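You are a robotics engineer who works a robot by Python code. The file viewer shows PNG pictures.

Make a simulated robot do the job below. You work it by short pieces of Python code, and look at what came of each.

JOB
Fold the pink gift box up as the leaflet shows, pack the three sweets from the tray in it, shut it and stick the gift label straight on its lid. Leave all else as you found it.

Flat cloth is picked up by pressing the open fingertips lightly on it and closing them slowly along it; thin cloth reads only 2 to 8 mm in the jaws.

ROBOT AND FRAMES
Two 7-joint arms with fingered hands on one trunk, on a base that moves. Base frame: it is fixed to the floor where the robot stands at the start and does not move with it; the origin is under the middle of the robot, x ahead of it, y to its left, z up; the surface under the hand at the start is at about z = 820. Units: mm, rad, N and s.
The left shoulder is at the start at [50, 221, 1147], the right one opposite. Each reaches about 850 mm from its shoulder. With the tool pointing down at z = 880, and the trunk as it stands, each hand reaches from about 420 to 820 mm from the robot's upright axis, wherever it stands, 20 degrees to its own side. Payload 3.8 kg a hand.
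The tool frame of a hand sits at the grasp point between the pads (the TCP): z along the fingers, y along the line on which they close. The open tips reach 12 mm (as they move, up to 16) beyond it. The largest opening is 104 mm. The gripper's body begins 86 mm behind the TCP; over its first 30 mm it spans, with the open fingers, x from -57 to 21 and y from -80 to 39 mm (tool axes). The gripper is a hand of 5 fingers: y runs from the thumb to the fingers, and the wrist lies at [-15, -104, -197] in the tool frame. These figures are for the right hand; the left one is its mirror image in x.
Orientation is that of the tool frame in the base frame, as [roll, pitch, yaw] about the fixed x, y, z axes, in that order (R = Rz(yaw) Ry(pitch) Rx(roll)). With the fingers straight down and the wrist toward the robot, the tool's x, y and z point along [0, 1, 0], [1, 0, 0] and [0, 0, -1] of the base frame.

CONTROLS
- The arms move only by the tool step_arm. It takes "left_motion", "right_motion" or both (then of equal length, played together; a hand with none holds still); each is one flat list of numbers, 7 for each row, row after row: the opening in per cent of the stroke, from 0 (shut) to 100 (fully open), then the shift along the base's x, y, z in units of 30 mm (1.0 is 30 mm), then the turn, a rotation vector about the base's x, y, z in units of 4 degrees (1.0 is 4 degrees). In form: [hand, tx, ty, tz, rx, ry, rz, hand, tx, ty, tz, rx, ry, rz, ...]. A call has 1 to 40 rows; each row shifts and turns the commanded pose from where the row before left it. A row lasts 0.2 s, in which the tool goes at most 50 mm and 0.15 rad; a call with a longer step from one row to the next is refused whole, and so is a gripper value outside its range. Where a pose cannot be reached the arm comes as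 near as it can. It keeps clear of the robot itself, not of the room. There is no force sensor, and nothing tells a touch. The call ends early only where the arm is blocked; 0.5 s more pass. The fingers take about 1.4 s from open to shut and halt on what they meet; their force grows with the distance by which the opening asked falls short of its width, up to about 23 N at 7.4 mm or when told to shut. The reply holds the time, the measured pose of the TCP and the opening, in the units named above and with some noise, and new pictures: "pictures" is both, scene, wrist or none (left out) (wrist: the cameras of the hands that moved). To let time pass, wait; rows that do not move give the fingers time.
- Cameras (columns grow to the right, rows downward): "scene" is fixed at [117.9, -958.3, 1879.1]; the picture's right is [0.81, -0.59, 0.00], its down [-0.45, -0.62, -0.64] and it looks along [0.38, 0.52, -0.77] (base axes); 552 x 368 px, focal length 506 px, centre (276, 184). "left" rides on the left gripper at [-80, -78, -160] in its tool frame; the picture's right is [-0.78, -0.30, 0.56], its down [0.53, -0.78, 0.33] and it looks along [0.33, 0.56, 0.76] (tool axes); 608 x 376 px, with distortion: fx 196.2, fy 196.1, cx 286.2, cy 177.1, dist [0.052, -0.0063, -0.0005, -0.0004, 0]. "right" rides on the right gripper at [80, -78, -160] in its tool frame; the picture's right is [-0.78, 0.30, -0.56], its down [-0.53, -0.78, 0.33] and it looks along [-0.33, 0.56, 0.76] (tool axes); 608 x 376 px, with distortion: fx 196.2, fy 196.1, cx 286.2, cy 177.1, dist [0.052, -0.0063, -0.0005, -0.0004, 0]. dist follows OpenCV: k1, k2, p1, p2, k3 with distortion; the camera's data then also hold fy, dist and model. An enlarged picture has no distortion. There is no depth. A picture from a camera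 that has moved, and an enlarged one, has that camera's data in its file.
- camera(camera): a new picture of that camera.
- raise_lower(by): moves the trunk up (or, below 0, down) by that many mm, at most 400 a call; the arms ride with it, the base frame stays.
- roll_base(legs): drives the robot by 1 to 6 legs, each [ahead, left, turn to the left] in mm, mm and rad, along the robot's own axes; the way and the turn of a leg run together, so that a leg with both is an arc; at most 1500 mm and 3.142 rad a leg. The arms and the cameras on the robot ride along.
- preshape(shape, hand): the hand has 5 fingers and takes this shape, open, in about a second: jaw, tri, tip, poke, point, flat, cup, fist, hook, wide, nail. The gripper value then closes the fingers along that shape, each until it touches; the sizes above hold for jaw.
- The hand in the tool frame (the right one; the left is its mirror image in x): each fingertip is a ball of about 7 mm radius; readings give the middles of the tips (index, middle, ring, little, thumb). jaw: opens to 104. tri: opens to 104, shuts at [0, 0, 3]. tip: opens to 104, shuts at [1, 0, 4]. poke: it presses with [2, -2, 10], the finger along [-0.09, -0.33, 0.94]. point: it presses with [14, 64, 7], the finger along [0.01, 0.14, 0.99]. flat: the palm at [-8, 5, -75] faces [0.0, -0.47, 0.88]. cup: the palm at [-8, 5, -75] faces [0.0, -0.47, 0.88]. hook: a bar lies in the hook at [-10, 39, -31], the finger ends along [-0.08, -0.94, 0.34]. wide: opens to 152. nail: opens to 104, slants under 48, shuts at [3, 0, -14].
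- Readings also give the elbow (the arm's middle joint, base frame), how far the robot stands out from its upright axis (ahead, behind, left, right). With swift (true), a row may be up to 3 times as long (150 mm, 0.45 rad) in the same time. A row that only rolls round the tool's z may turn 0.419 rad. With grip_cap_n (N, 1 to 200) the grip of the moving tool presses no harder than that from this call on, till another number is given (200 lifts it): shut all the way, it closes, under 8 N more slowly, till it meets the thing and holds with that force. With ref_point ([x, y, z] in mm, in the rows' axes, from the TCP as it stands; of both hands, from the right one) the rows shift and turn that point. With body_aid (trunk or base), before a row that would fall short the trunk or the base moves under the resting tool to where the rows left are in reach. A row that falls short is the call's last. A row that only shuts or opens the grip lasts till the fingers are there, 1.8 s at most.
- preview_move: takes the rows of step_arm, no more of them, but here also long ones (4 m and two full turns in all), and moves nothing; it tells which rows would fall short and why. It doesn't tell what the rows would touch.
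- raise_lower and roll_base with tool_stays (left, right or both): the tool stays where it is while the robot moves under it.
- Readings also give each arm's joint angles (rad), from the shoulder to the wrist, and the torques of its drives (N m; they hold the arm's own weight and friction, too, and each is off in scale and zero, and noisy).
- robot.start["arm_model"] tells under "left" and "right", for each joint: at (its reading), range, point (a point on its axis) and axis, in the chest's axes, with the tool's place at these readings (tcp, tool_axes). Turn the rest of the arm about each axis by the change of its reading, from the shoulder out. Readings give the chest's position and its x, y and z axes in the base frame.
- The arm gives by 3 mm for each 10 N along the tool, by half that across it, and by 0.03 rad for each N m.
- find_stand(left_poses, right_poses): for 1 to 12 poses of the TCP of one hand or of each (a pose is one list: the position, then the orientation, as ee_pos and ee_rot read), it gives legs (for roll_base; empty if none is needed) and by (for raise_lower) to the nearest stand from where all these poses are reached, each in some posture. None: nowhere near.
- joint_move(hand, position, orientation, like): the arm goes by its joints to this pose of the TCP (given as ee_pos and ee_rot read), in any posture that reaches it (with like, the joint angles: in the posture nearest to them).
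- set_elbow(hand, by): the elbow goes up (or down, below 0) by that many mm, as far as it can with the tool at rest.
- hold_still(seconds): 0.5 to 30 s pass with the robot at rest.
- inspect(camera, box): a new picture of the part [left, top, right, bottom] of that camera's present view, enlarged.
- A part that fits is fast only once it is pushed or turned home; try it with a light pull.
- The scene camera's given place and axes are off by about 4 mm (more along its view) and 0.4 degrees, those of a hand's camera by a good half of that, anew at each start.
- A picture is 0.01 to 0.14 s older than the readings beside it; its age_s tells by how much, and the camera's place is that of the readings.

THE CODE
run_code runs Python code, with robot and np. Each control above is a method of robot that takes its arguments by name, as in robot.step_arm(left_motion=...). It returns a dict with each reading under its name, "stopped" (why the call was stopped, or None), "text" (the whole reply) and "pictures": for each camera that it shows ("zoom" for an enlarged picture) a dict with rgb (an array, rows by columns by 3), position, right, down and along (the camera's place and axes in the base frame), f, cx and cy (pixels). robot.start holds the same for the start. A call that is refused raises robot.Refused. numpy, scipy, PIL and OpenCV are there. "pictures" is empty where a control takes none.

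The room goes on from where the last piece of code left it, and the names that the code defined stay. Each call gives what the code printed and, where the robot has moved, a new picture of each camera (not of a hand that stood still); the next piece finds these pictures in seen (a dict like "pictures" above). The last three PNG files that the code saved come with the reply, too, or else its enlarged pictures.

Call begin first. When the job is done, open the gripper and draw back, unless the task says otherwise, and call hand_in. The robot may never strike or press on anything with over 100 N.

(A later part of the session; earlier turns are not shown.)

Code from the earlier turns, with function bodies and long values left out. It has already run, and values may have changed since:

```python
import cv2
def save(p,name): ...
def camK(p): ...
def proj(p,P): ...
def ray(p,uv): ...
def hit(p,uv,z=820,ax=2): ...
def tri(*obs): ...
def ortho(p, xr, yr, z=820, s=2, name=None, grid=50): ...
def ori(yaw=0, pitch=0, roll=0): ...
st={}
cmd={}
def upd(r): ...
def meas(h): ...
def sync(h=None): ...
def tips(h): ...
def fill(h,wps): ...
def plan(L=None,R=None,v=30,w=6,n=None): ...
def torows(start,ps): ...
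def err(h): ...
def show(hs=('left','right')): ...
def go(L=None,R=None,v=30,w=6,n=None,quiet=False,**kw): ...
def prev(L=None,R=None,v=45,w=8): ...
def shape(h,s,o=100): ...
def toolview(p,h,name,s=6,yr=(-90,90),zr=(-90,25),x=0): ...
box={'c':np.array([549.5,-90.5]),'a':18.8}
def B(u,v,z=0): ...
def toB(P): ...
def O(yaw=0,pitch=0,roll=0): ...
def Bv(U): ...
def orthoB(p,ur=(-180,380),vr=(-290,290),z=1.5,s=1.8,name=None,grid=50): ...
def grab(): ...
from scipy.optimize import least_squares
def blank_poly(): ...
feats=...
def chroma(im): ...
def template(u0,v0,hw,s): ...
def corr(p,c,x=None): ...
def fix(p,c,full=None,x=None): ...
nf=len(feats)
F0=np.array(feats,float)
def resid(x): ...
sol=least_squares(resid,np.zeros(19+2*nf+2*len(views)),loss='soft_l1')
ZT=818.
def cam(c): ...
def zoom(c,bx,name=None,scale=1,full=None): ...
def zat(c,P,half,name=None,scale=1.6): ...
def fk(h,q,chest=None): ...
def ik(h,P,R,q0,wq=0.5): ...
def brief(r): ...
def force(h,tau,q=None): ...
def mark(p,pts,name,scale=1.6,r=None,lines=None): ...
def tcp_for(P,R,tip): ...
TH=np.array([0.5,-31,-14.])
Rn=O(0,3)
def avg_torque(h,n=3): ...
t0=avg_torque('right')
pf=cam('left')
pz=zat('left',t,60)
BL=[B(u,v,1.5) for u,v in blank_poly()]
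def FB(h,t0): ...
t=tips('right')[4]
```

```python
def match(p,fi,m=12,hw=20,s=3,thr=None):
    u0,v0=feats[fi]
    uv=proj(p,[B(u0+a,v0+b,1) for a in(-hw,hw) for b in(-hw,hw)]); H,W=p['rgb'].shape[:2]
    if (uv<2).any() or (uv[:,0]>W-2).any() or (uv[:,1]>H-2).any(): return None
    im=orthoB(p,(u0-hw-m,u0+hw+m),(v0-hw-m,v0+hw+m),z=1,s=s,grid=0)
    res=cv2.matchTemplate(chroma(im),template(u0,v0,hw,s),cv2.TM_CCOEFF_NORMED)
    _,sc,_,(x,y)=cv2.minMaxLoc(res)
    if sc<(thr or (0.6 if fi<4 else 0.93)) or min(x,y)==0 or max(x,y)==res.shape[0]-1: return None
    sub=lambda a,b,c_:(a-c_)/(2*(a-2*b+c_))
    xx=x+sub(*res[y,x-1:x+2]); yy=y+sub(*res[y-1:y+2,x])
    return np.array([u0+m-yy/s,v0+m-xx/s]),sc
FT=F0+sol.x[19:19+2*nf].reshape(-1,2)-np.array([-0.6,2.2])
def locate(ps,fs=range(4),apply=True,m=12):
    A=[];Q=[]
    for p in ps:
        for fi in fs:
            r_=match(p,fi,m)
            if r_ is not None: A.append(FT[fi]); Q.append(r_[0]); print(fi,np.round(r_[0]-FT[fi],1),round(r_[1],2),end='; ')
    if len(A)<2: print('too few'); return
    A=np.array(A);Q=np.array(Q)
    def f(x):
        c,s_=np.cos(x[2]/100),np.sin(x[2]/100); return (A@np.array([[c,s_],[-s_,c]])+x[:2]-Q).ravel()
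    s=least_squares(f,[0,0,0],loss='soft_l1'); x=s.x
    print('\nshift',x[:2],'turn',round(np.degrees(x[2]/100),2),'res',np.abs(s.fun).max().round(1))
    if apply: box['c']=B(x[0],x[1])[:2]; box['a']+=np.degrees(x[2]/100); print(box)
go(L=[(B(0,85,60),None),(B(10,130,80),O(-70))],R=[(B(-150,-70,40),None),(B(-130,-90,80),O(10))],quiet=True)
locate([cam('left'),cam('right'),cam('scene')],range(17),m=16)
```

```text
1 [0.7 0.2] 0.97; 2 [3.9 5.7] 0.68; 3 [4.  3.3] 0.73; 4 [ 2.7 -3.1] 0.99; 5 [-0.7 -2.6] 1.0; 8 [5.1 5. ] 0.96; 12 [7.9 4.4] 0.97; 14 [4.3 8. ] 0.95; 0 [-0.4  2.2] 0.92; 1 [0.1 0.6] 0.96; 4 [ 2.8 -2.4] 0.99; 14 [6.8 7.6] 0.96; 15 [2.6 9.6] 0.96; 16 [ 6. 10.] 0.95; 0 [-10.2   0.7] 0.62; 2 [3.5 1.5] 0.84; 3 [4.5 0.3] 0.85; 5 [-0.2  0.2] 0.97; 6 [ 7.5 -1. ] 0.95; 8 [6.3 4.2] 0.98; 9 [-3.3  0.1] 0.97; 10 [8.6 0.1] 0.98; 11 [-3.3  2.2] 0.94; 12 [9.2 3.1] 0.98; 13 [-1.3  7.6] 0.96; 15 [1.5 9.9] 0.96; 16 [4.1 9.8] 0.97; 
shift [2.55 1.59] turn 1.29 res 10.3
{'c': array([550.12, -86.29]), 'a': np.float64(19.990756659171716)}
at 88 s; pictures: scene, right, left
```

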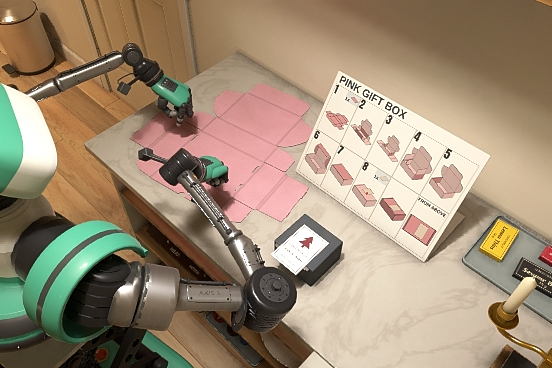

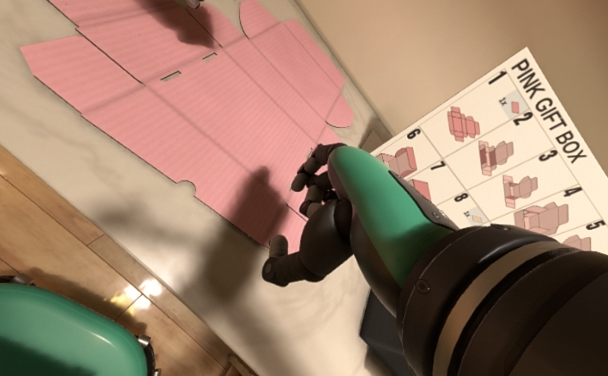

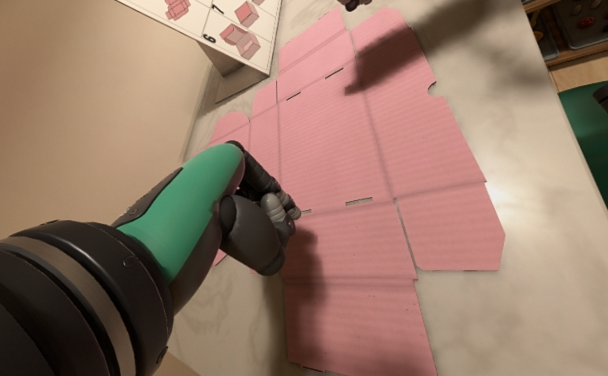

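```python
def touch(h,P,R,tip,z0,z1,fmax,step=1.5,verbose=True):
    # lower so that tool point 'tip' goes from z0 to z1 over (u,v)=P, till the force is fmax
    k=h[0].upper()
    go(**{k:[(tcp_for(B(P[0],P[1],z0),R,tip),R)]},quiet=True); t0=avg_torque(h,2); z=z0
    while z>z1:
        z-=step; go(**{k:[(tcp_for(B(P[0],P[1],z),R,tip),R)]},quiet=True); F=FB(h,t0)
        if F[2]>fmax: break
    if verbose: print(h,'z cmd',z,'F',F,'err',err(h)[0],'tips',toB(tips(h)[[0,4]]).ravel())
    return z,t0
shape('left','tip')
prev(L=[(B(40,15,60),O(-90)),(B(40,15,15),O(-90))],R=[(B(-135,-25,60),O(0,3)),(B(-135,-25,5),O(0,3))])
go(L=[(B(40,15,60),O(-90))],R=[(B(-135,-25,60),O(0,3))],quiet=True)
zl,tl0=touch('left',(40,15),O(-90),np.array([0,0,3.]),22,0,18)
Rn=O(0,3)
zr,t0=touch('right',(-160,-25),Rn,TH,14,4,2.5,step=1)
```

```text
every row is in reach
left fingertips at the last pose, as now bent (base frame): [[601.0, -112.0, 830.0], [588.0, -53.0, 881.0], [603.0, -44.0, 889.0], [614.0, -38.0, 896.0], [562.0, -7.0, 831.0]]
right fingertips at the last pose, as now bent (base frame): [[458.0, -145.0, 838.0], [429.0, -166.0, 869.0], [431.0, -182.0, 877.0], [433.0, -194.0, 883.0], [401.0, -165.0, 835.0]]
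left z cmd -0.5 F [-1.1   0.63 18.19] err [-0.39 -3.18 10.6 ] tips [ 38.23 -42.08  10.25  37.48  69.73  11.71]
right z cmd 8 F [-0.63  0.51  4.04] err [0.04 0.22 2.36] tips [ -99.36  -24.8    14.23 -159.61  -24.76   11.68]
at 108 s; pictures: scene, right, left
```

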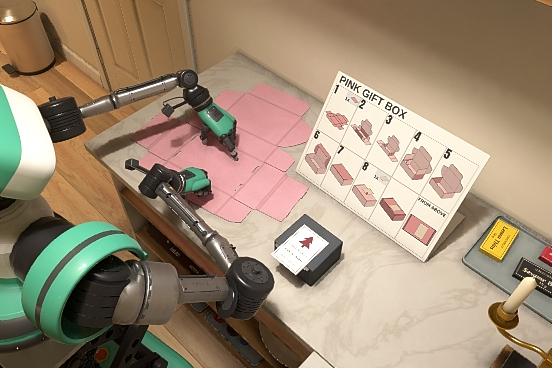

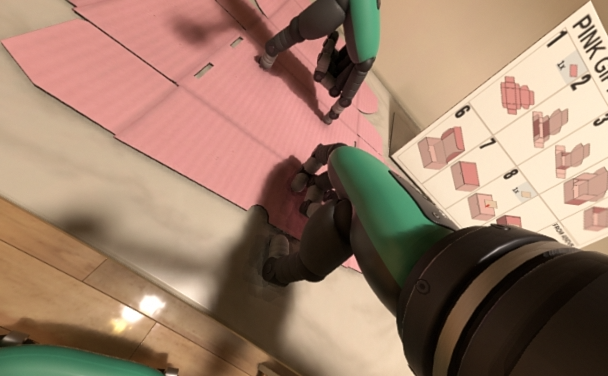

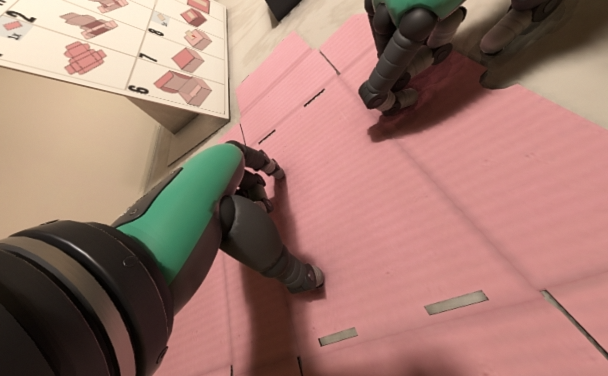

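```python
for u in (-153,-149,-145.5):
    go(R=[(tcp_for(B(u,-25,8),Rn,TH),Rn)],v=3,quiet=True)
    print(u,st['right_fingertips'][4],'tip',toB(tips('right')[4]),'F',FB('right',t0))
def arcF(th,r=67.5):
    a=np.radians(th); return B(-73.5-r*np.cos(a)-4.5,-25,9.5+r*np.sin(a))
for th in (2,5,9,14,19,25):
    go(R=[(tcp_for(arcF(th),Rn,TH),Rn)],v=3,quiet=True); F=FB('right',t0)
    print(th,st['right_fingertips'][4],'tip',toB(tips('right')[4]),'F',F)
    if np.linalg.norm(F)<1.5: break
t=tips('right')[4]; BL=[B(u,v,1.5) for u,v in blank_poly()]
mark(zat('left',t,100),[t],'b.png',lines=[BL])
```

```text
-153 [0.7, -30.6, -15.4] tip [-153.44  -24.66   10.81] F [-1.48 -1.31  3.98]
-149 [1.4, -32.4, -13.7] tip [-152.85  -23.73    8.91] F [-4.04 -0.74  4.49]
-145.5 [1.4, -32.4, -13.7] tip [-152.21  -23.2     9.14] F [-12.07  -1.96   7.98]
2 [0.9, -30.7, -13.5] tip [-150.28  -24.6    10.63] F [-7.96 -0.29 -1.07]
5 [1.4, -30.9, -14.6] tip [-149.8   -22.69   14.12] F [-9.44 -0.74 -0.52]
9 [0.7, -30.8, -13.9] tip [-148.93  -23.1    17.22] F [-8.05 -1.52 -1.38]
14 [1.4, -32.3, -14.9] tip [-149.02  -23.38   25.25] F [-10.16  -0.91  -1.27]
19 [1.4, -32.3, -14.9] tip [-147.09  -23.34   29.95] F [-9.61 -1.54 -1.01]
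25 [1.3, -31.1, -13.8] tip [-139.64  -24.09   37.68] F [ 0.09  0.92 -1.3 ]
at 120 s; pictures: scene, right, b.png
```

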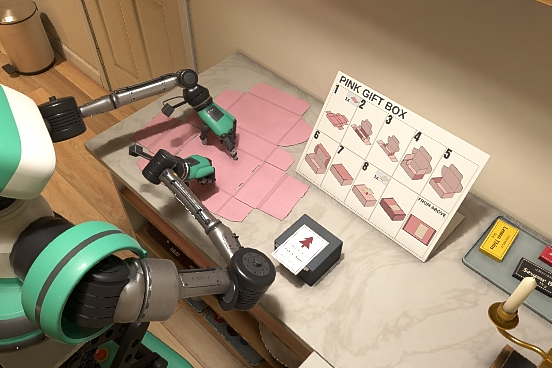

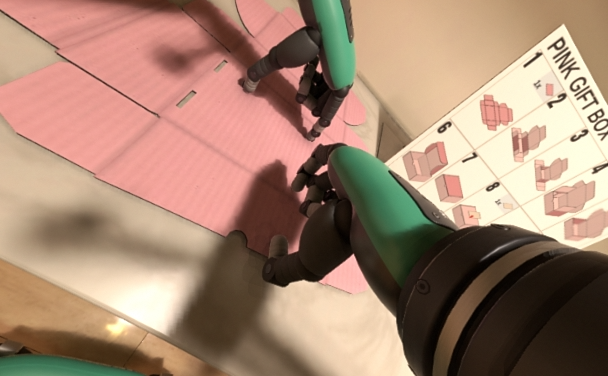

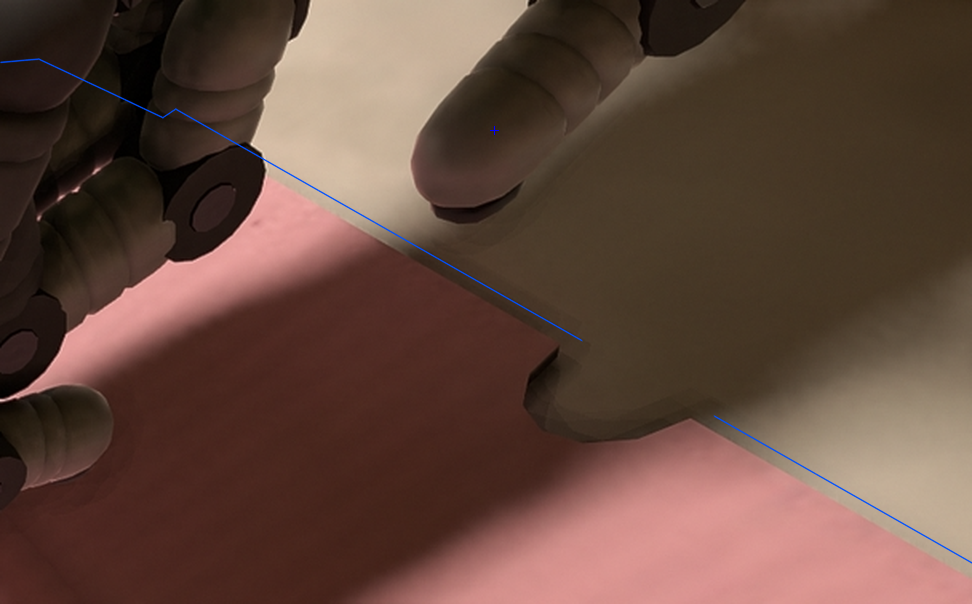

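```python
go(L=[(B(40,15,60),None),(B(0,160,150),O(-60))],R=[(B(-135,-30,70),None),(B(-110,-180,170),O(30))],quiet=True)
ps=[cam('left'),cam('right'),cam('scene')]
locate(ps,range(17),m=10)
ortho(ps[0],(250,950),(-500,400),z=ZT,s=1.2,name='a.png'); ortho(ps[2],(250,950),(-500,400),z=ZT,s=1.2,name='b.png');
```

```text
0 [3.  0.7] 0.91; 1 [1.6 0.2] 0.93; 2 [2.9 2.2] 0.85; 3 [2.4 1.4] 0.83; 4 [ 2.7 -1.1] 0.99; 5 [ 1.8 -0.8] 1.0; 6 [ 4.1 -2.6] 0.99; 8 [3.8 0.4] 0.96; 9 [ 1.2 -0.1] 0.99; 11 [1.5 1.3] 0.96; 12 [ 4.5 -0.4] 0.97; 14 [4.6 0.9] 0.95; 16 [3.9 0.8] 0.94; 0 [1.4 0.7] 0.85; 1 [1.9 0.9] 0.92; 2 [3.3 1.6] 0.91; 3 [3.4 1.1] 0.89; 4 [ 3.2 -0.2] 0.99; 5 [2.6 0.9] 0.99; 6 [ 4.3 -0.1] 0.99; 7 [2. 3.] 0.97; 13 [2.7 3.5] 0.95; 15 [2.9 3.2] 0.95; 16 [3.  4.8] 0.95; 0 [ 1.5 -0.9] 0.66; 4 [ 2.1 -1.1] 0.98; 5 [1.9 0. ] 0.98; 6 [ 3.6 -1. ] 0.98; 7 [1.3 1.1] 0.97; 8 [4.  1.9] 0.98; 9 [0.5 0.3] 0.97; 10 [ 3.9 -0. ] 0.98; 11 [0.6 2.1] 0.96; 12 [4.6 0.9] 0.98; 13 [1.6 1.7] 0.96; 15 [1.8 2.8] 0.96; 16 [2.5 2.5] 0.97; 
shift [2.73 0.57] turn 0.36 res 2.3
{'c': array([552.5 , -84.82]), 'a': np.float64(20.353459323439758)}
at 125 s; pictures: scene, right, left, a.png, b.png
```

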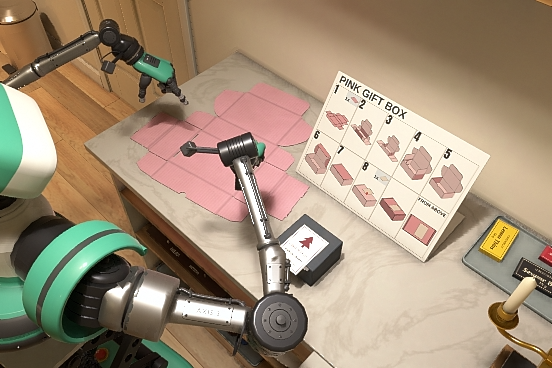

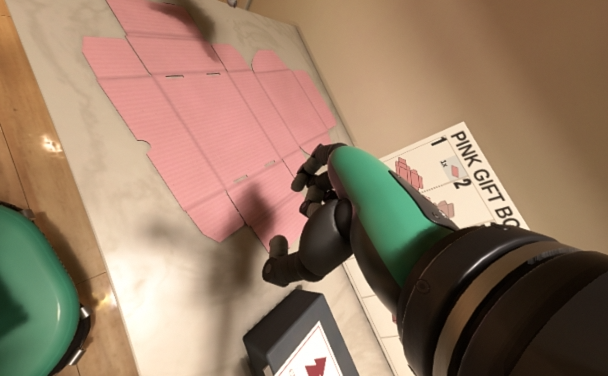

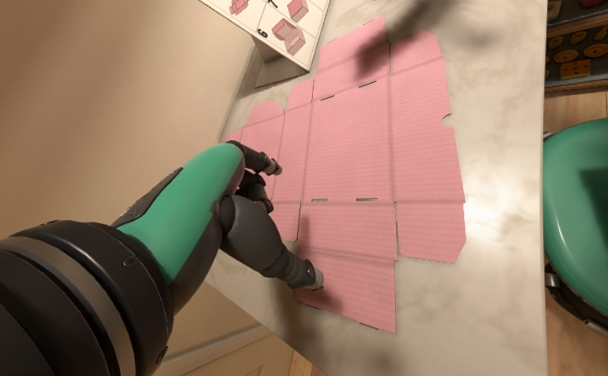

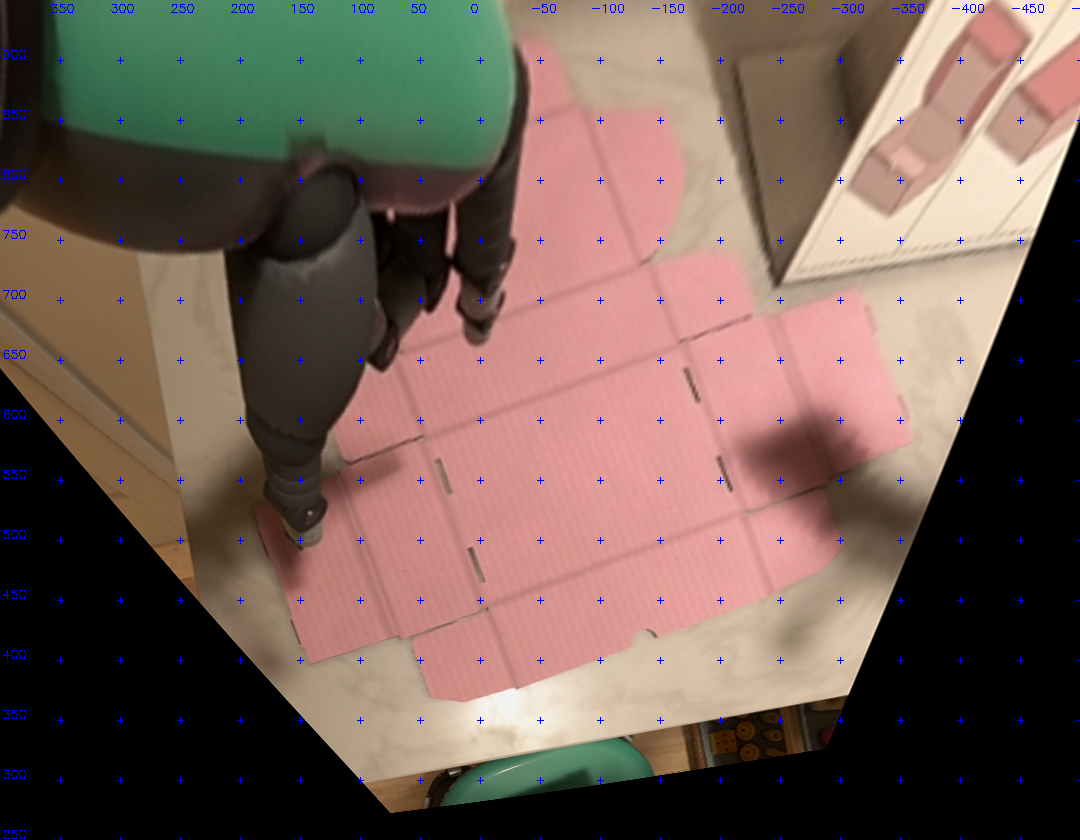

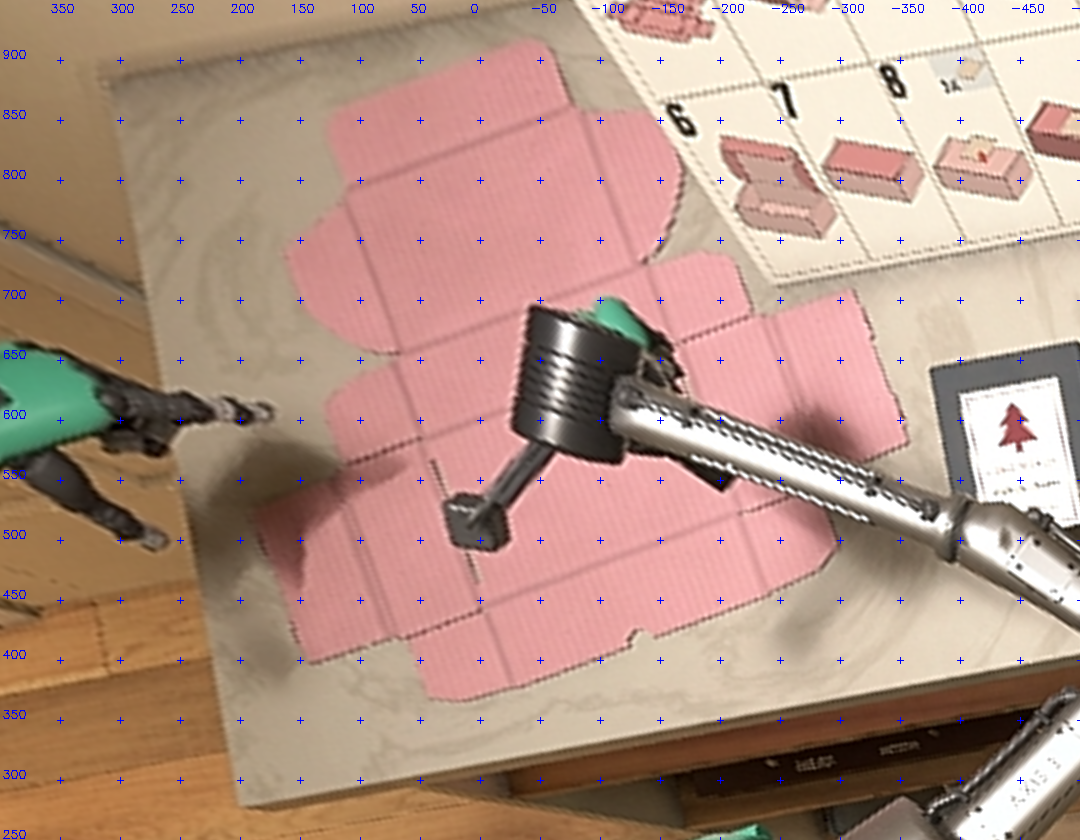

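```python
tg=[(np.array([250,260,1000.]),ori(-75)),(np.array([120,250,1000.]),ori(-120))]
prev(L=tg)
```

```text
every row is in reach
left fingertips at the last pose, as now bent (base frame): [[90.0, 199.0, 999.0], [127.0, 248.0, 1048.0], [144.0, 243.0, 1056.0], [155.0, 239.0, 1063.0], [148.0, 300.0, 1000.0]]
at 127 s; pictures: scene
```

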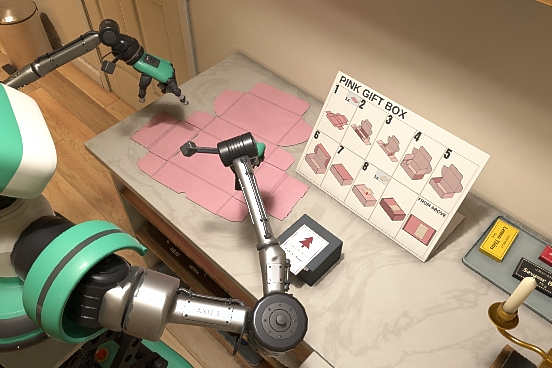

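```python
go(L=tg)
p=cam('left'); ortho(p,(-1300,700),(-1200,1000),z=0,s=0.45,name='a.png',grid=200);
```

```text
left pos [ 117.5  249.7 1002.4] err [-2.5 -0.3  2.4] rot err [ 0.   -0.07 -0.08] w 97.0
at 134 s; pictures: scene, left, a.png
```

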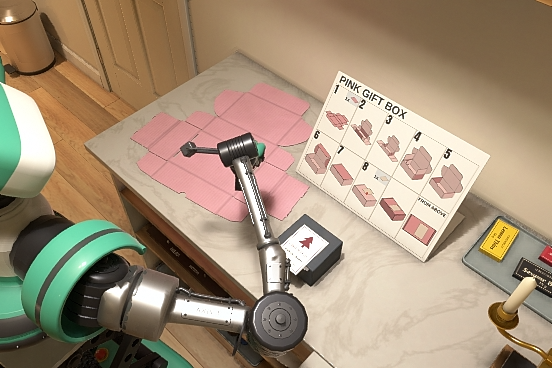

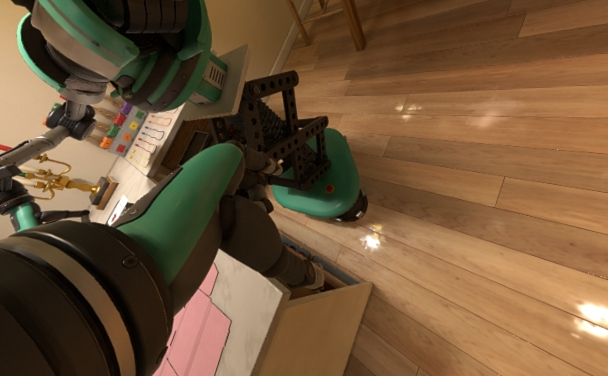

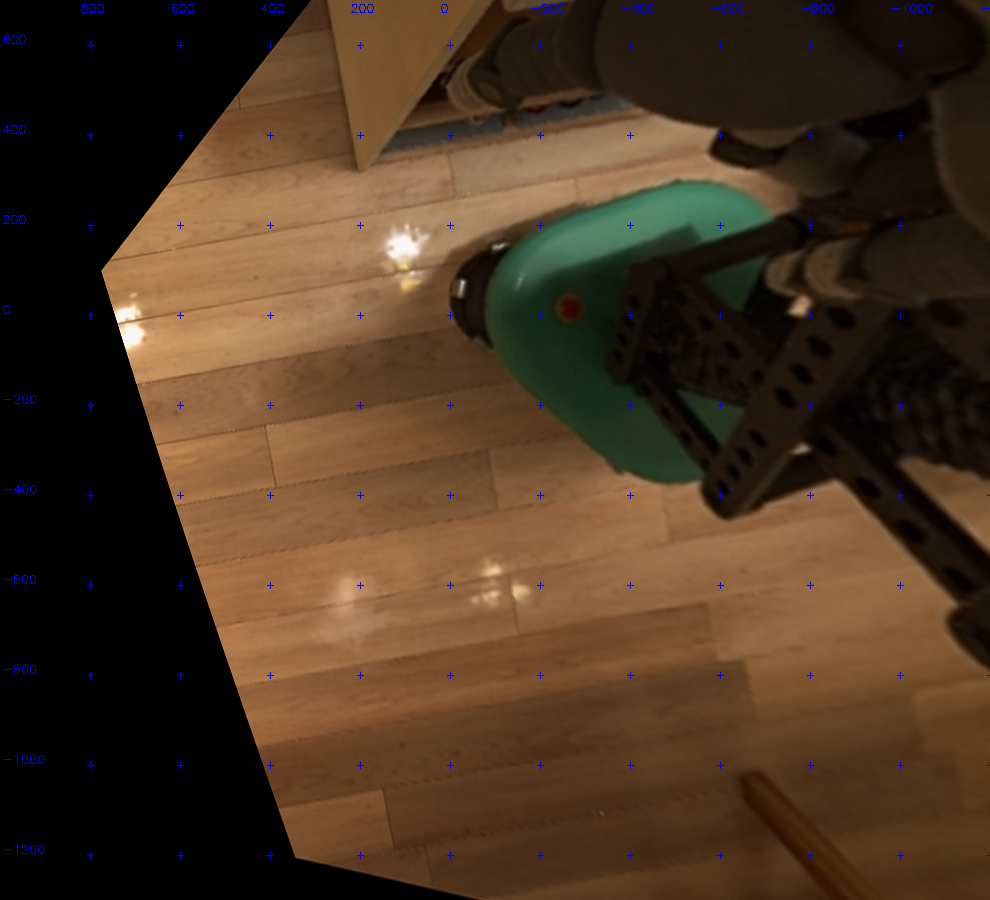

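```python
def drive(x,y,hd,**kw):
    X,Y,H=st['robot x, y, heading']; d=np.array([x-X,y-Y]); dh=np.radians(hd)-H
    legs=[]
    if np.linalg.norm(d)>2: legs.append([float(d[0]*np.cos(H)+d[1]*np.sin(H)),float(-d[0]*np.sin(H)+d[1]*np.cos(H)),0])
    if abs(dh)>0.01: legs.append([0,0,float(dh)])
    e={h:err(h) for h in cmd}
    r=upd(robot.roll_base(legs=legs,**kw)); brief(r)
    upd(robot.hold_still(seconds=0.5))
    for h in cmd:
        if kw.get('tool_stays') not in (h,'both'): sync(h)
    return r
go(L=[(np.array([250,260,1000.]),ori(-75)),(B(-40,170,150),O(-70))],quiet=True)
drive(-150,-40,10.2)
print(toB(cmd['left'][0]),toB(cmd['right'][0]))
Ct=np.array([418.6,78.7])
prev(L=[(B(0,0,60),O(-80)),(B(0,0,10),O(-80)),(np.r_[Ct,ZT+10],ori(10.2-80))])
```

```text
['clock: 143.4', 'trunk travel left (down, up): [-224.0, 232.0]', 'robot x, y, heading: [-147.7, -46.8, 0.183]', 'chest position: [-136.8, -42.6, 1152.0]']
[-80.2  365.74 150.1 ] [-202.85   29.08  168.7 ]
left hand would fall short: row 8, 9, 10, 11 (row 8: the arm is stretched; short by 30.0 mm and 0.0 rad; another posture of the arm reaches the last pose; with body_aid the robot looks for a place from which the rows are in reach)
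left fingertips at the last pose, as now bent (base frame): [[440.0, 22.0, 827.0], [427.0, 82.0, 876.0], [441.0, 92.0, 884.0], [452.0, 98.0, 891.0], [400.0, 132.0, 828.0]]
at 144 s; pictures: scene, right, left
```

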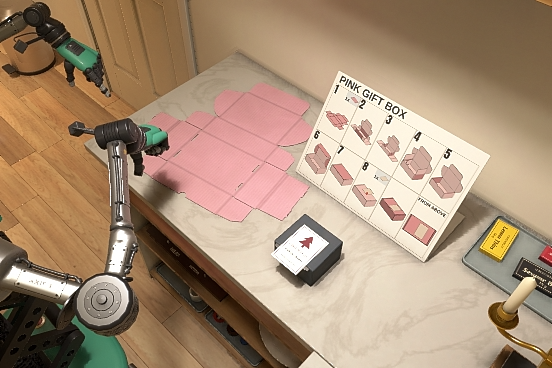

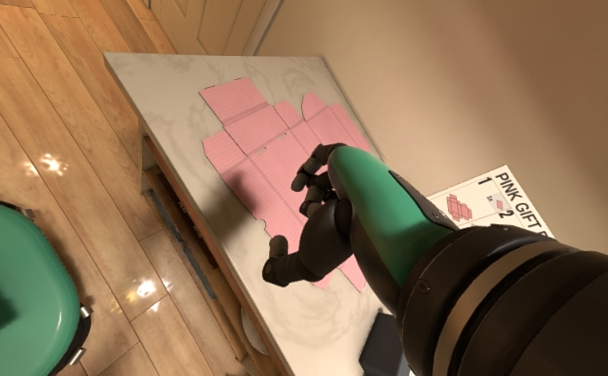

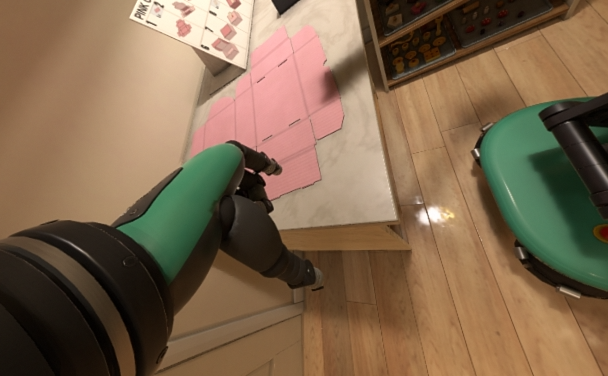

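```python
locate([cam('left'),cam('right')],range(17),m=10,apply=False)
go(R=[(np.array([330,-260,1000.]),ori(25))],quiet=True)
go(L=[(B(-15,45,70),O(-65))],quiet=True)
zl,tl0=touch('left',(-15,45),O(-65),np.array([0,0,3.]),21,0,9)
old=dict(c=box['c'].copy(),a=box['a'])
Pb=toB(cmd['left'][0]); box['c']=Ct.copy(); box['a']=10.2
go(L=[(B(*Pb),O(-65))],v=10,w=2)
print(FB('left',tl0))
```

```text
0 [-0.5  0.9] 0.79; 1 [-1.5  0.8] 0.8; 4 [-0.2 -1.4] 0.97; 5 [-0.1 -1. ] 0.99; 6 [ 1.  -4.1] 0.97; 8 [ 0.7 -3.6] 0.93; 9 [-0.6 -1.5] 0.99; 10 [ 0.7 -3.5] 0.95; 12 [ 2.  -5.4] 0.94; 0 [-2.   1.1] 0.89; 1 [-1.5  1.1] 0.92; 4 [-1.   0.4] 0.99; 5 [-0.8  0.3] 0.99; 7 [-1.3  0.6] 0.96; 9 [-1.2  0.2] 0.99; 10 [-1.4  0.8] 0.98; 11 [-0.6  0.6] 0.97; 13 [-2.4  0.6] 0.95; 15 [-2.   0.4] 0.95; 16 [-1.5  2.3] 0.94; 
shift [-0.53 -0.04] turn 0.19 res 5.6
left z cmd 1.5 F [ 2.38 -1.19 10.61] err [-0.98 -3.46  8.5 ] tips [  5.07  -6.84   9.31 -41.92  94.31  11.64]
left pos [394.7 114.1 833.5] err [-1.17 -6.23 11.  ] rot err [-0.6  -0.7   0.21] w 83.0
[ 1.76 -6.76  7.11]
at 170 s; pictures: scene, right, left
```

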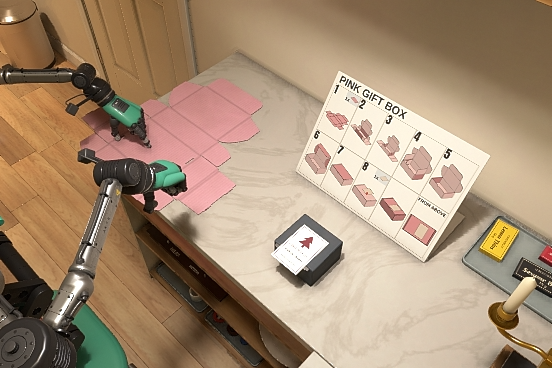

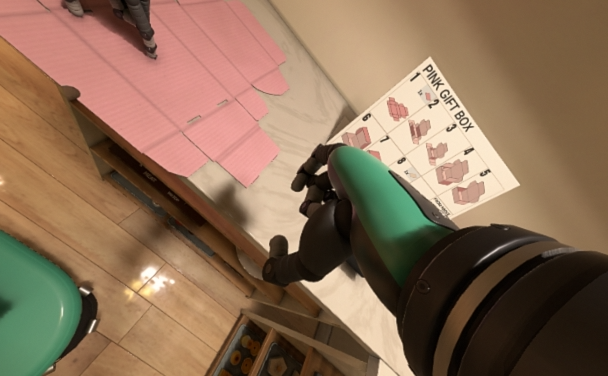

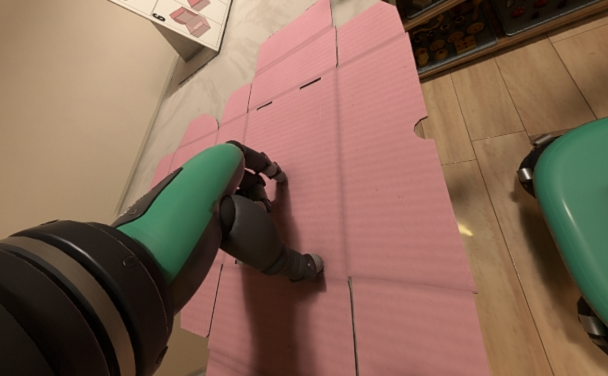

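```python
ps=[cam('left'),cam('right'),cam('scene')]
locate(ps,range(17),m=25)
locate(ps,range(17),m=8)
TN=np.array([np.cos(np.radians(10.2)),np.sin(np.radians(10.2))]); TT=np.array([-TN[1],TN[0]])
def table_edges(): 
    return [[np.r_[311*TN-600*TT,ZT],np.r_[311*TN+148.4*TT,ZT],np.r_[927*TN+148.4*TT,ZT]]]
print('from front edge',box['c']@TN-311,'from left edge',148.4-box['c']@TT)
BL=[B(u,v,1.5) for u,v in blank_poly()]
mark(zat('scene',B(60,60,0),130),[],'a.png',lines=[BL]+table_edges())
```

```text
4 [  9.3 -25. ] 0.98; 8 [ 12.1 -20.6] 0.96; 12 [ 13.7 -21.4] 0.97; 14 [ 12.2 -18.4] 0.95; 16 [ 11.5 -16.4] 0.94; 2 [ 10.1 -20.8] 0.93; 3 [ 10.5 -22.3] 0.95; 8 [ 11.9 -18.3] 0.97; 10 [ 12.9 -22.3] 0.99; 12 [ 13.5 -19.9] 0.97; 14 [ 11.8 -16.2] 0.96; 16 [ 10.1 -14.3] 0.95; 2 [ 10.2 -23. ] 0.83; 5 [  7.8 -23.8] 0.98; 7 [  7.2 -18. ] 0.96; 8 [ 11.7 -20.4] 0.98; 9 [  4.7 -24.5] 0.97; 10 [ 13.7 -23.4] 0.98; 12 [ 14.  -21.2] 0.98; 13 [  6.4 -15.9] 0.95; 14 [ 11.4 -18.3] 0.97; 15 [  8.4 -16.7] 0.96; 16 [  9.5 -16.9] 0.97; 
shift [  9.19 -21.96] turn 0.91 res 2.0
{'c': array([431.53,  58.72]), 'a': np.float64(11.112933137690137)}
4 [ 0.1 -0.7] 0.98; 8 [ 0.4 -0.6] 0.96; 12 [ 0.4 -0.4] 0.97; 14 [ 0.6 -0.5] 0.95; 16 [1.2 0.2] 0.94; 2 [-0.8  0.5] 0.93; 3 [-0.5  0.3] 0.95; 8 [0.2 1.8] 0.97; 10 [-0.3  0.6] 0.98; 12 [0.3 1.1] 0.97; 14 [0.3 1.8] 0.96; 16 [-0.2  2.3] 0.95; 2 [-0.8 -1.7] 0.83; 5 [1.2 0. ] 0.98; 7 [0.6 2.1] 0.96; 8 [-0.1 -0.3] 0.98; 9 [-0.5 -1.8] 0.97; 10 [ 0.5 -0.6] 0.98; 12 [ 0.7 -0.2] 0.98; 13 [-0.3  2.1] 0.95; 14 [-0.2 -0.4] 0.97; 15 [ 0.5 -0.2] 0.96; 16 [-0.9 -0.3] 0.97; 
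shift [0.02 0.  ] turn 0.05 res 2.0
{'c': array([431.54,  58.72]), 'a': np.float64(11.164091203429185)}
from front edge 124.12105597187667 from left edge 167.0271443563194
at 174 s; pictures: a.png
```

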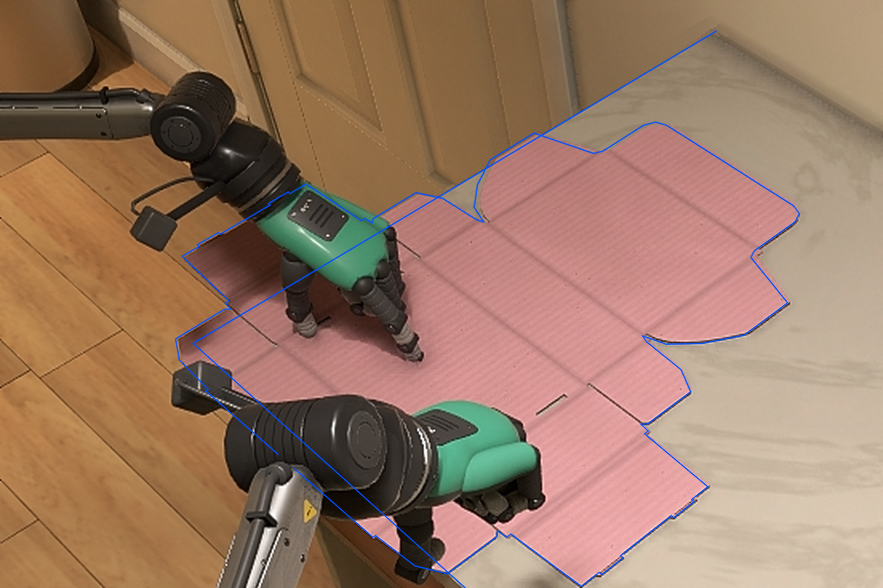

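```python
go(L=[(cmd['left'][0]+np.r_[-10*TN+22*TT,0],None)],v=5,quiet=True)
go(L=[(cmd['left'][0]+np.r_[3*TN-5*TT,8],None)],v=5,quiet=True)
go(L=[(cmd['left'][0]+[0,0,60],None)],v=15,quiet=True)
shape('left','poke')
box['c']=box['c']-10*TN+22*TT
ps=[cam('left'),cam('right'),cam('scene')]
locate(ps,range(17),m=14)
print('from front edge',box['c']@TN-311,'from left edge',148.4-box['c']@TT)
PK={'left':np.array([-2.3,0.5,3.]),'right':np.array([2.3,0.5,3.])}
def arcP(th,r=62,v=-30,off=8.5):
    a=np.radians(th); return B(-73.5-r*np.cos(a)-off*np.sin(a),v,1+r*np.sin(a)-off*np.cos(a))
def wF(th,**k):
    R=O(0,max(0,32-0.4*max(th,0))); return (tcp_for(arcP(th,**k),R,TH),R)
R32=O(0,32)
pre=[(tcp_for(B(-170,-30,70),R32,TH),R32),(tcp_for(B(-170,-30,-13),R32,TH),R32),(tcp_for(B(-136,-30,-13),R32,TH),R32)]
prev(R=pre+[wF(t) for t in(0,30,60,90,125)],L=[(B(10,50,60),O(-85))])
```

```text
1 [0.3 0.1] 0.91; 2 [-2.   0.3] 0.87; 3 [-1.1  0.8] 0.85; 4 [-0.8  0. ] 0.99; 7 [ 3.6 -0.6] 0.98; 8 [-1.3 -1.2] 0.97; 10 [-2.2 -1. ] 0.98; 12 [-2.2 -1. ] 0.97; 14 [-1.2 -2.5] 0.96; 2 [-2.7  0.8] 0.93; 3 [-2.2  1.2] 0.95; 4 [-1.9  2.2] 0.98; 8 [-2.5  1.5] 0.97; 10 [-3.5  1.7] 0.98; 12 [-2.9  1.9] 0.98; 14 [-2.4  0.6] 0.96; 16 [-1.6  1.1] 0.96; 2 [ 4.4 -1.3] 0.72; 5 [0.5 1.9] 0.97; 7 [0.8 1.8] 0.96; 8 [-2.3 -0.6] 0.98; 9 [0.5 0.1] 0.97; 10 [-2.2  0.4] 0.98; 12 [-2.   0.5] 0.98; 13 [1.  1.3] 0.95; 14 [-2.1 -1.8] 0.97; 15 [ 0.4 -1.3] 0.96; 16 [-1.8 -2. ] 0.97; 
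shift [-0.76  0.59] turn -0.36 res 5.9
{'c': array([416.94,  79.04]), 'a': np.float64(10.801293386835896)}
from front edge 113.35018037076759 from left edge 144.4471329920112
right hand would fall short: row 3, 4, 5, 6, 7 (row 3: joint 4 at its end (1 is at the shoulder); short by 30.0 mm and 0.052 rad; another posture of the arm reaches the last pose; with body_aid the robot looks for a place from which the rows are in reach)
left fingertips at the last pose, as now bent (base frame): [[415.0, 122.0, 877.0], [423.0, 133.0, 924.0], [438.0, 141.0, 931.0], [449.0, 146.0, 938.0], [404.0, 124.0, 918.0]]
right fingertips at the last pose, as now bent (base frame): [[439.0, 53.0, 876.0], [409.0, 37.0, 909.0], [408.0, 21.0, 917.0], [409.0, 9.0, 923.0], [379.0, 42.0, 876.0]]
at 181 s; pictures: scene, left
```

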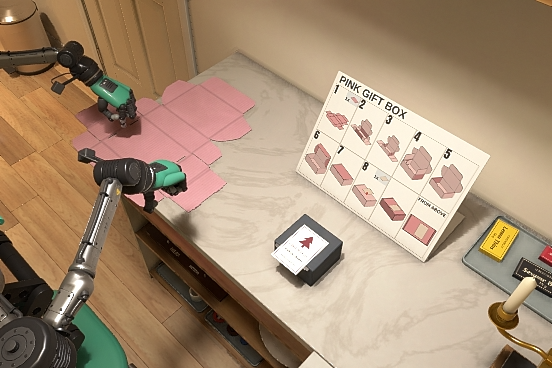

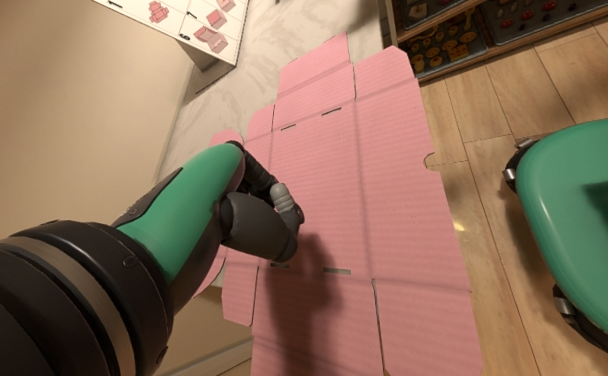

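```python
def wF(th,**k):
    R=O(20,max(0,32-0.4*max(th,0))); k.setdefault('v',-45); return (tcp_for(arcP(th,**k),R,TH),R)
R32=O(20,32)
pre=[(tcp_for(B(-165,-110,60),O(20,15),TH),O(20,15)),(tcp_for(B(-168,-45,25),R32,TH),R32),(tcp_for(B(-168,-45,-13),R32,TH),R32),(tcp_for(B(-136,-45,-13),R32,TH),R32)]
prev(R=pre+[wF(t) for t in(0,30,60,90,125)],L=[(B(10,50,60),O(-85))])
```

```text
every row is in reach
left fingertips at the last pose, as now bent (base frame): [[415.0, 121.0, 877.0], [423.0, 132.0, 924.0], [437.0, 140.0, 931.0], [449.0, 146.0, 938.0], [404.0, 124.0, 918.0]]
right fingertips at the last pose, as now bent (base frame): [[435.0, 58.0, 876.0], [411.0, 32.0, 909.0], [416.0, 17.0, 917.0], [421.0, 6.0, 923.0], [382.0, 27.0, 876.0]]
at 181 s; pictures: scene
```

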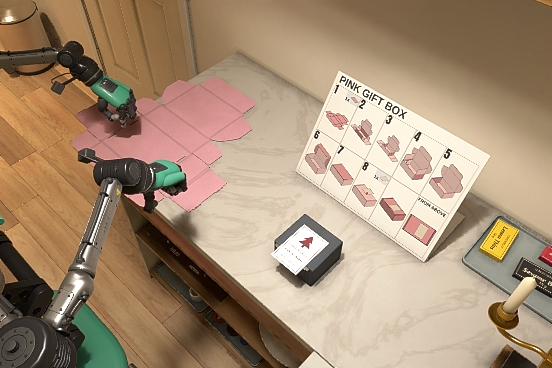

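```python
go(L=[(B(10,55,50),O(-85))],quiet=True)
zl,tl0=touch('left',(10,55),O(-85),PK['left'],19,0,14)
go(R=pre[:3],v=20,quiet=True); t0=avg_torque('right'); print(toB(tips('right')[[4,0]]))
go(R=pre[3:],v=8); print(toB(tips('right')[[4,0]]),FB('right',t0))
t=tips('right')[4]
mark(zat('right',t+[15,0,0],100),[t],'a.png')
```

```text
left z cmd -0.5 F [-0.94 -2.02  9.92] err [-2.54 -5.14  9.6 ] tips [ 4.24 59.25 12.74  2.24 54.74 53.45]
[[-168.66  -42.81  -10.47]
 [-119.27  -25.07   22.17]]
right pos [320.7  26.4 810.3] err [-0.3   0.22  0.75] rot err [ 0.09  0.18 -0.02] w 48.0
[[-136.91  -43.98  -12.17]
 [ -87.53  -26.24   20.47]] [-2.26 -1.85 -0.24]
at 200 s; pictures: scene, right, left, a.png
```

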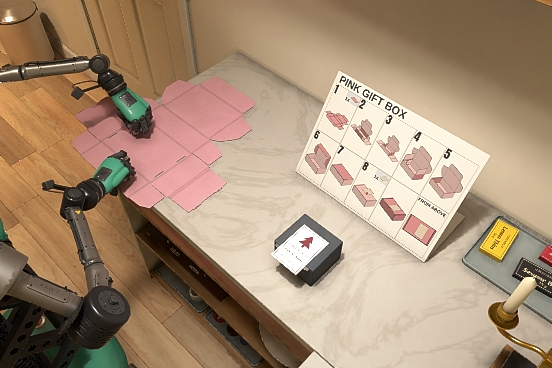

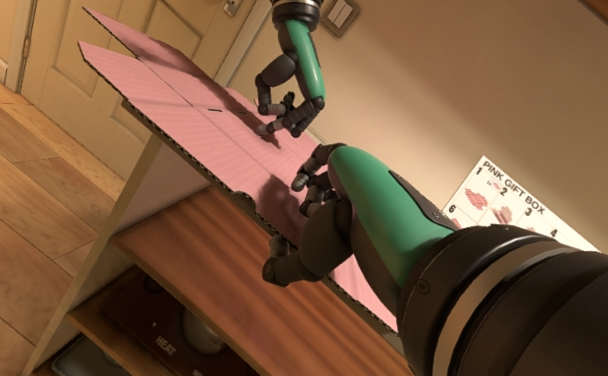

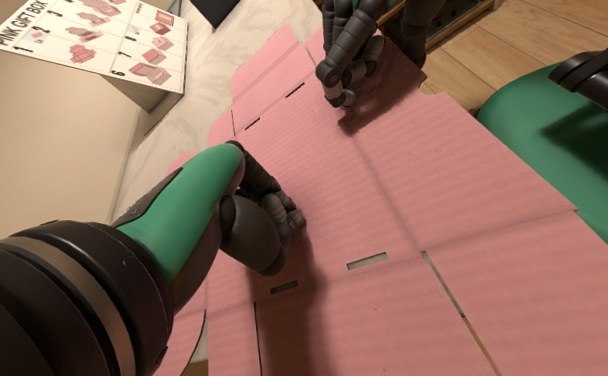

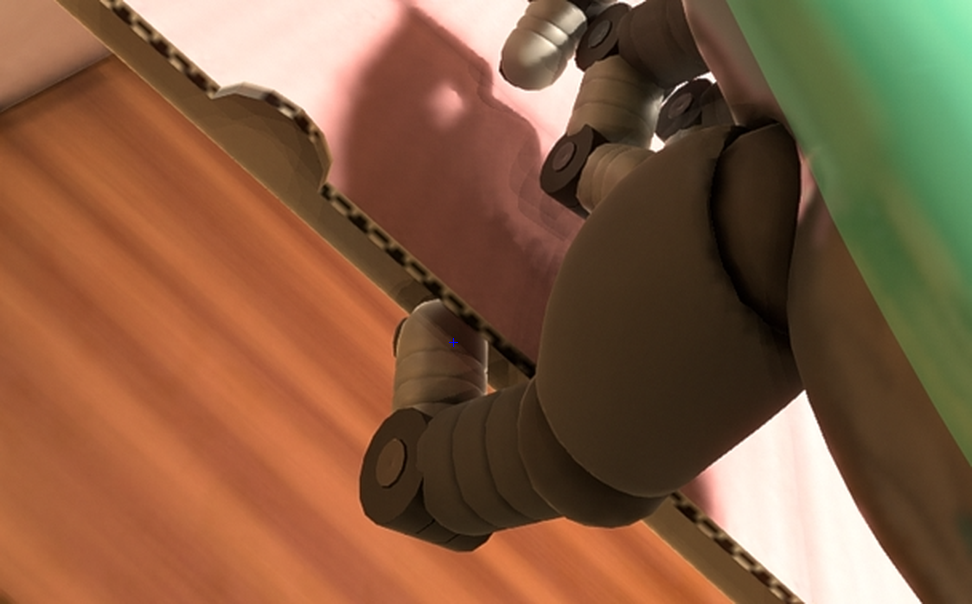

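```python
for th in (0,10,20,30,45,60):
    go(R=[wF(th)],v=6,w=3,quiet=True)
    print(th,'tip',toB(tips('right')[4]),'F',FB('right',t0),'err',err('right')[0],'L',toB(tips('left')[0]))
```

```text
0 tip [-137.11  -43.94   -6.97] F [-1.9   0.22 -1.26] err [-0.99  0.13  0.45] L [ 5.41 59.89 14.06]
10 tip [-136.59  -43.01    3.56] F [-3.19 -1.21 -2.48] err [-0.06  1.21  1.61] L [ 5.41 59.89 13.66]
20 tip [-135.3   -44.77   14.21] F [-6.69 -2.58 -3.31] err [-0.37  0.12 -0.24] L [ 4.08 60.53 14.46]
30 tip [-131.43  -44.62   22.65] F [-8.46 -4.42 -3.62] err [ 1.05 -0.14 -0.99] L [ 4.54 58.87 15.24]
45 tip [-122.92  -44.32   38.98] F [-11.16  -5.82  -3.49] err [0.29 0.08 0.25] L [ 5.03 58.78 15.54]
60 tip [-112.55  -43.89   50.1 ] F [-12.91  -5.84  -4.05] err [-0.7   0.54 -0.49] L [ 5.04 60.28 14.73]
at 206 s; pictures: scene, right
```

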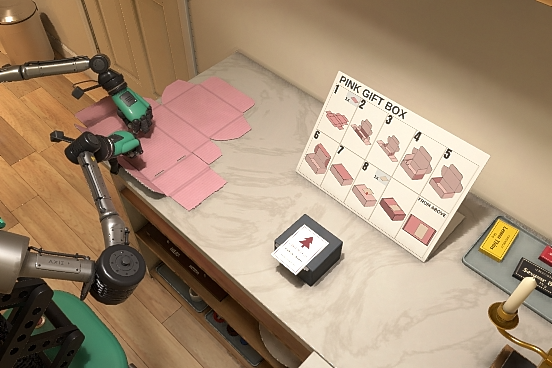

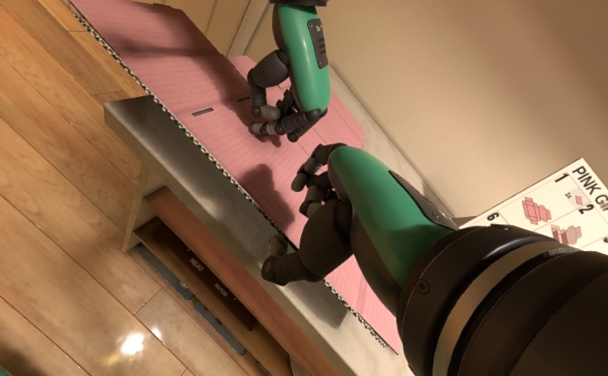

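```python
ANG=dict(F=0,Bk=0,Lid=0,T=0,Wl=0,Wr=0,Efl=0,Efr=0,Ebl=0,Ebr=0,Sl=0,Sr=0,Pl=0,Pr=0,Il=0,Ir=0)
def mir(P): return [(u,-v) for u,v in P]
ear=[(76,113.5),(76,179),(80,183),(129,183),(141,159),(143.5,113.5),(76,113.5)]
wing=[(146,105),(153,128),(175,150),(207,169),(262,169),(281,105),(146,105)]
outer=[(-75,116.5),(-75,189),(75,189),(75,116.5),(-75,116.5)]
spine=[(-71,189),(-71,196),(71,196),(71,189)]
inner=[(-71,196),(-68,267),(-49,267),(-49,270),(-27,270),(-27,267),(27,267),(27,270),(49,270),(49,267),(68,267),(71,196)]
# name: parent, hinge axis (0: at u=const, 1: at v=const), place, outline
PAN={'base':(None,0,0,[(-73.5,-116.5),(-73.5,116.5),(73.5,116.5),(73.5,-116.5),(-73.5,-116.5)]),
 'F':('base',0,-73.5,[(-73.5,113.5),(-146,113.5),(-146,11),(-138,8),(-135,0),(-138,-8),(-146,-11),(-146,-113.5),(-73.5,-113.5)]),
 'Bk':('base',0,73.5,[(73.5,113.5),(145.5,113.5),(145.5,-113.5),(73.5,-113.5)]),
 'Lid':('Bk',0,145.5,[(145.5,105),(288,105),(288,-105),(145.5,-105)]),
 'T':('Lid',0,288,[(288,101),(342,101),(353,96),(357,85),(357,-85),(353,-96),(342,-101),(288,-101)]),
 'Wl':('Lid',1,105,wing),'Wr':('Lid',1,-105,mir(wing)),
 'Ebl':('Bk',1,113.5,ear),'Ebr':('Bk',1,-113.5,mir(ear)),
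 'Efl':('F',1,113.5,[(-u,v) for u,v in ear]),'Efr':('F',1,-113.5,[(-u,-v) for u,v in ear]),
 'Sl':('base',1,116.5,outer),'Sr':('base',1,-116.5,mir(outer)),
 'Pl':('Sl',1,189,spine),'Pr':('Sr',1,-189,mir(spine)),
 'Il':('Pl',1,196,inner),'Ir':('Pr',1,-196,mir(inner))}
def pan(n,pts,A=None):
    # flat (u,v[,h]) of panel n -> box frame; h is over the mid-plane, toward the inner side
    A={**ANG,**(A or {})}; P=np.array(pts,float); one=P.ndim==1; P=np.atleast_2d(P)
    if P.shape[1]==2: P=np.c_[P,np.zeros(len(P))]
    P=P.copy()
    while n!='base':
        par,ax,c,_=PAN[n]; a=np.radians(A[n]); sg=np.sign(c)
        d=(P[:,ax]-c)*sg; h=P[:,2].copy()
        P[:,ax]=c+sg*(d*np.cos(a)-h*np.sin(a)); P[:,2]=d*np.sin(a)+h*np.cos(a); n=par
    P[:,2]+=1
    return P[0] if one else P
def wire(A=None,only=None): return [Bv(pan(n,PAN[n][3],A)) for n in (only or PAN)]
def fitang(obs_,keys,scale=1.6,apply=True):
    # obs_: (picture, panel, flat point, pixel in the shown picture)
    def f(x):
        A=dict(zip(keys,x)); return np.concatenate([(proj(p,Bv(pan(n,pt,A)))[0]+.5)*scale-.5-np.array(uv) for p,n,pt,uv in obs_])
    s=least_squares(f,[ANG[k] for k in keys]); print(dict(zip(keys,s.x.round(1).tolist())),'res',s.fun.round(0))
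    if apply: ANG.update(dict(zip(keys,s.x)))
for th in (75,85,95):
    go(R=[wF(th)],v=6,w=3,quiet=True)
    print(th,'err',err('right')[0],'L',toB(tips('left')[0]))
pa=zat('scene',B(0,0,30),110); mark(pa,[],'a.png',lines=wire({'F':95},['base','F','Efl','Efr']))
go(R=[wF(80),wF(65),wF(50)],v=8,w=3)
pb=zat('scene',B(0,0,30),110); mark(pb,[],'b.png',lines=wire({'F':70},['base','F','Efl','Efr']))
```

```text
75 err [-0.34 -0.5  -0.68] L [ 7.49 59.28 13.25]
85 err [ 0.66 -0.4  -0.12] L [ 6.94 59.94 12.05]
95 err [-1.45 -0.33  1.8 ] L [ 7.66 58.01 11.56]
right pos [335.8  28.4 853.6] err [-0.64 -0.56 -0.18] rot err [ 0.15  0.41 -0.19] w 46.5
at 211 s; pictures: scene, right, a.png, b.png
```

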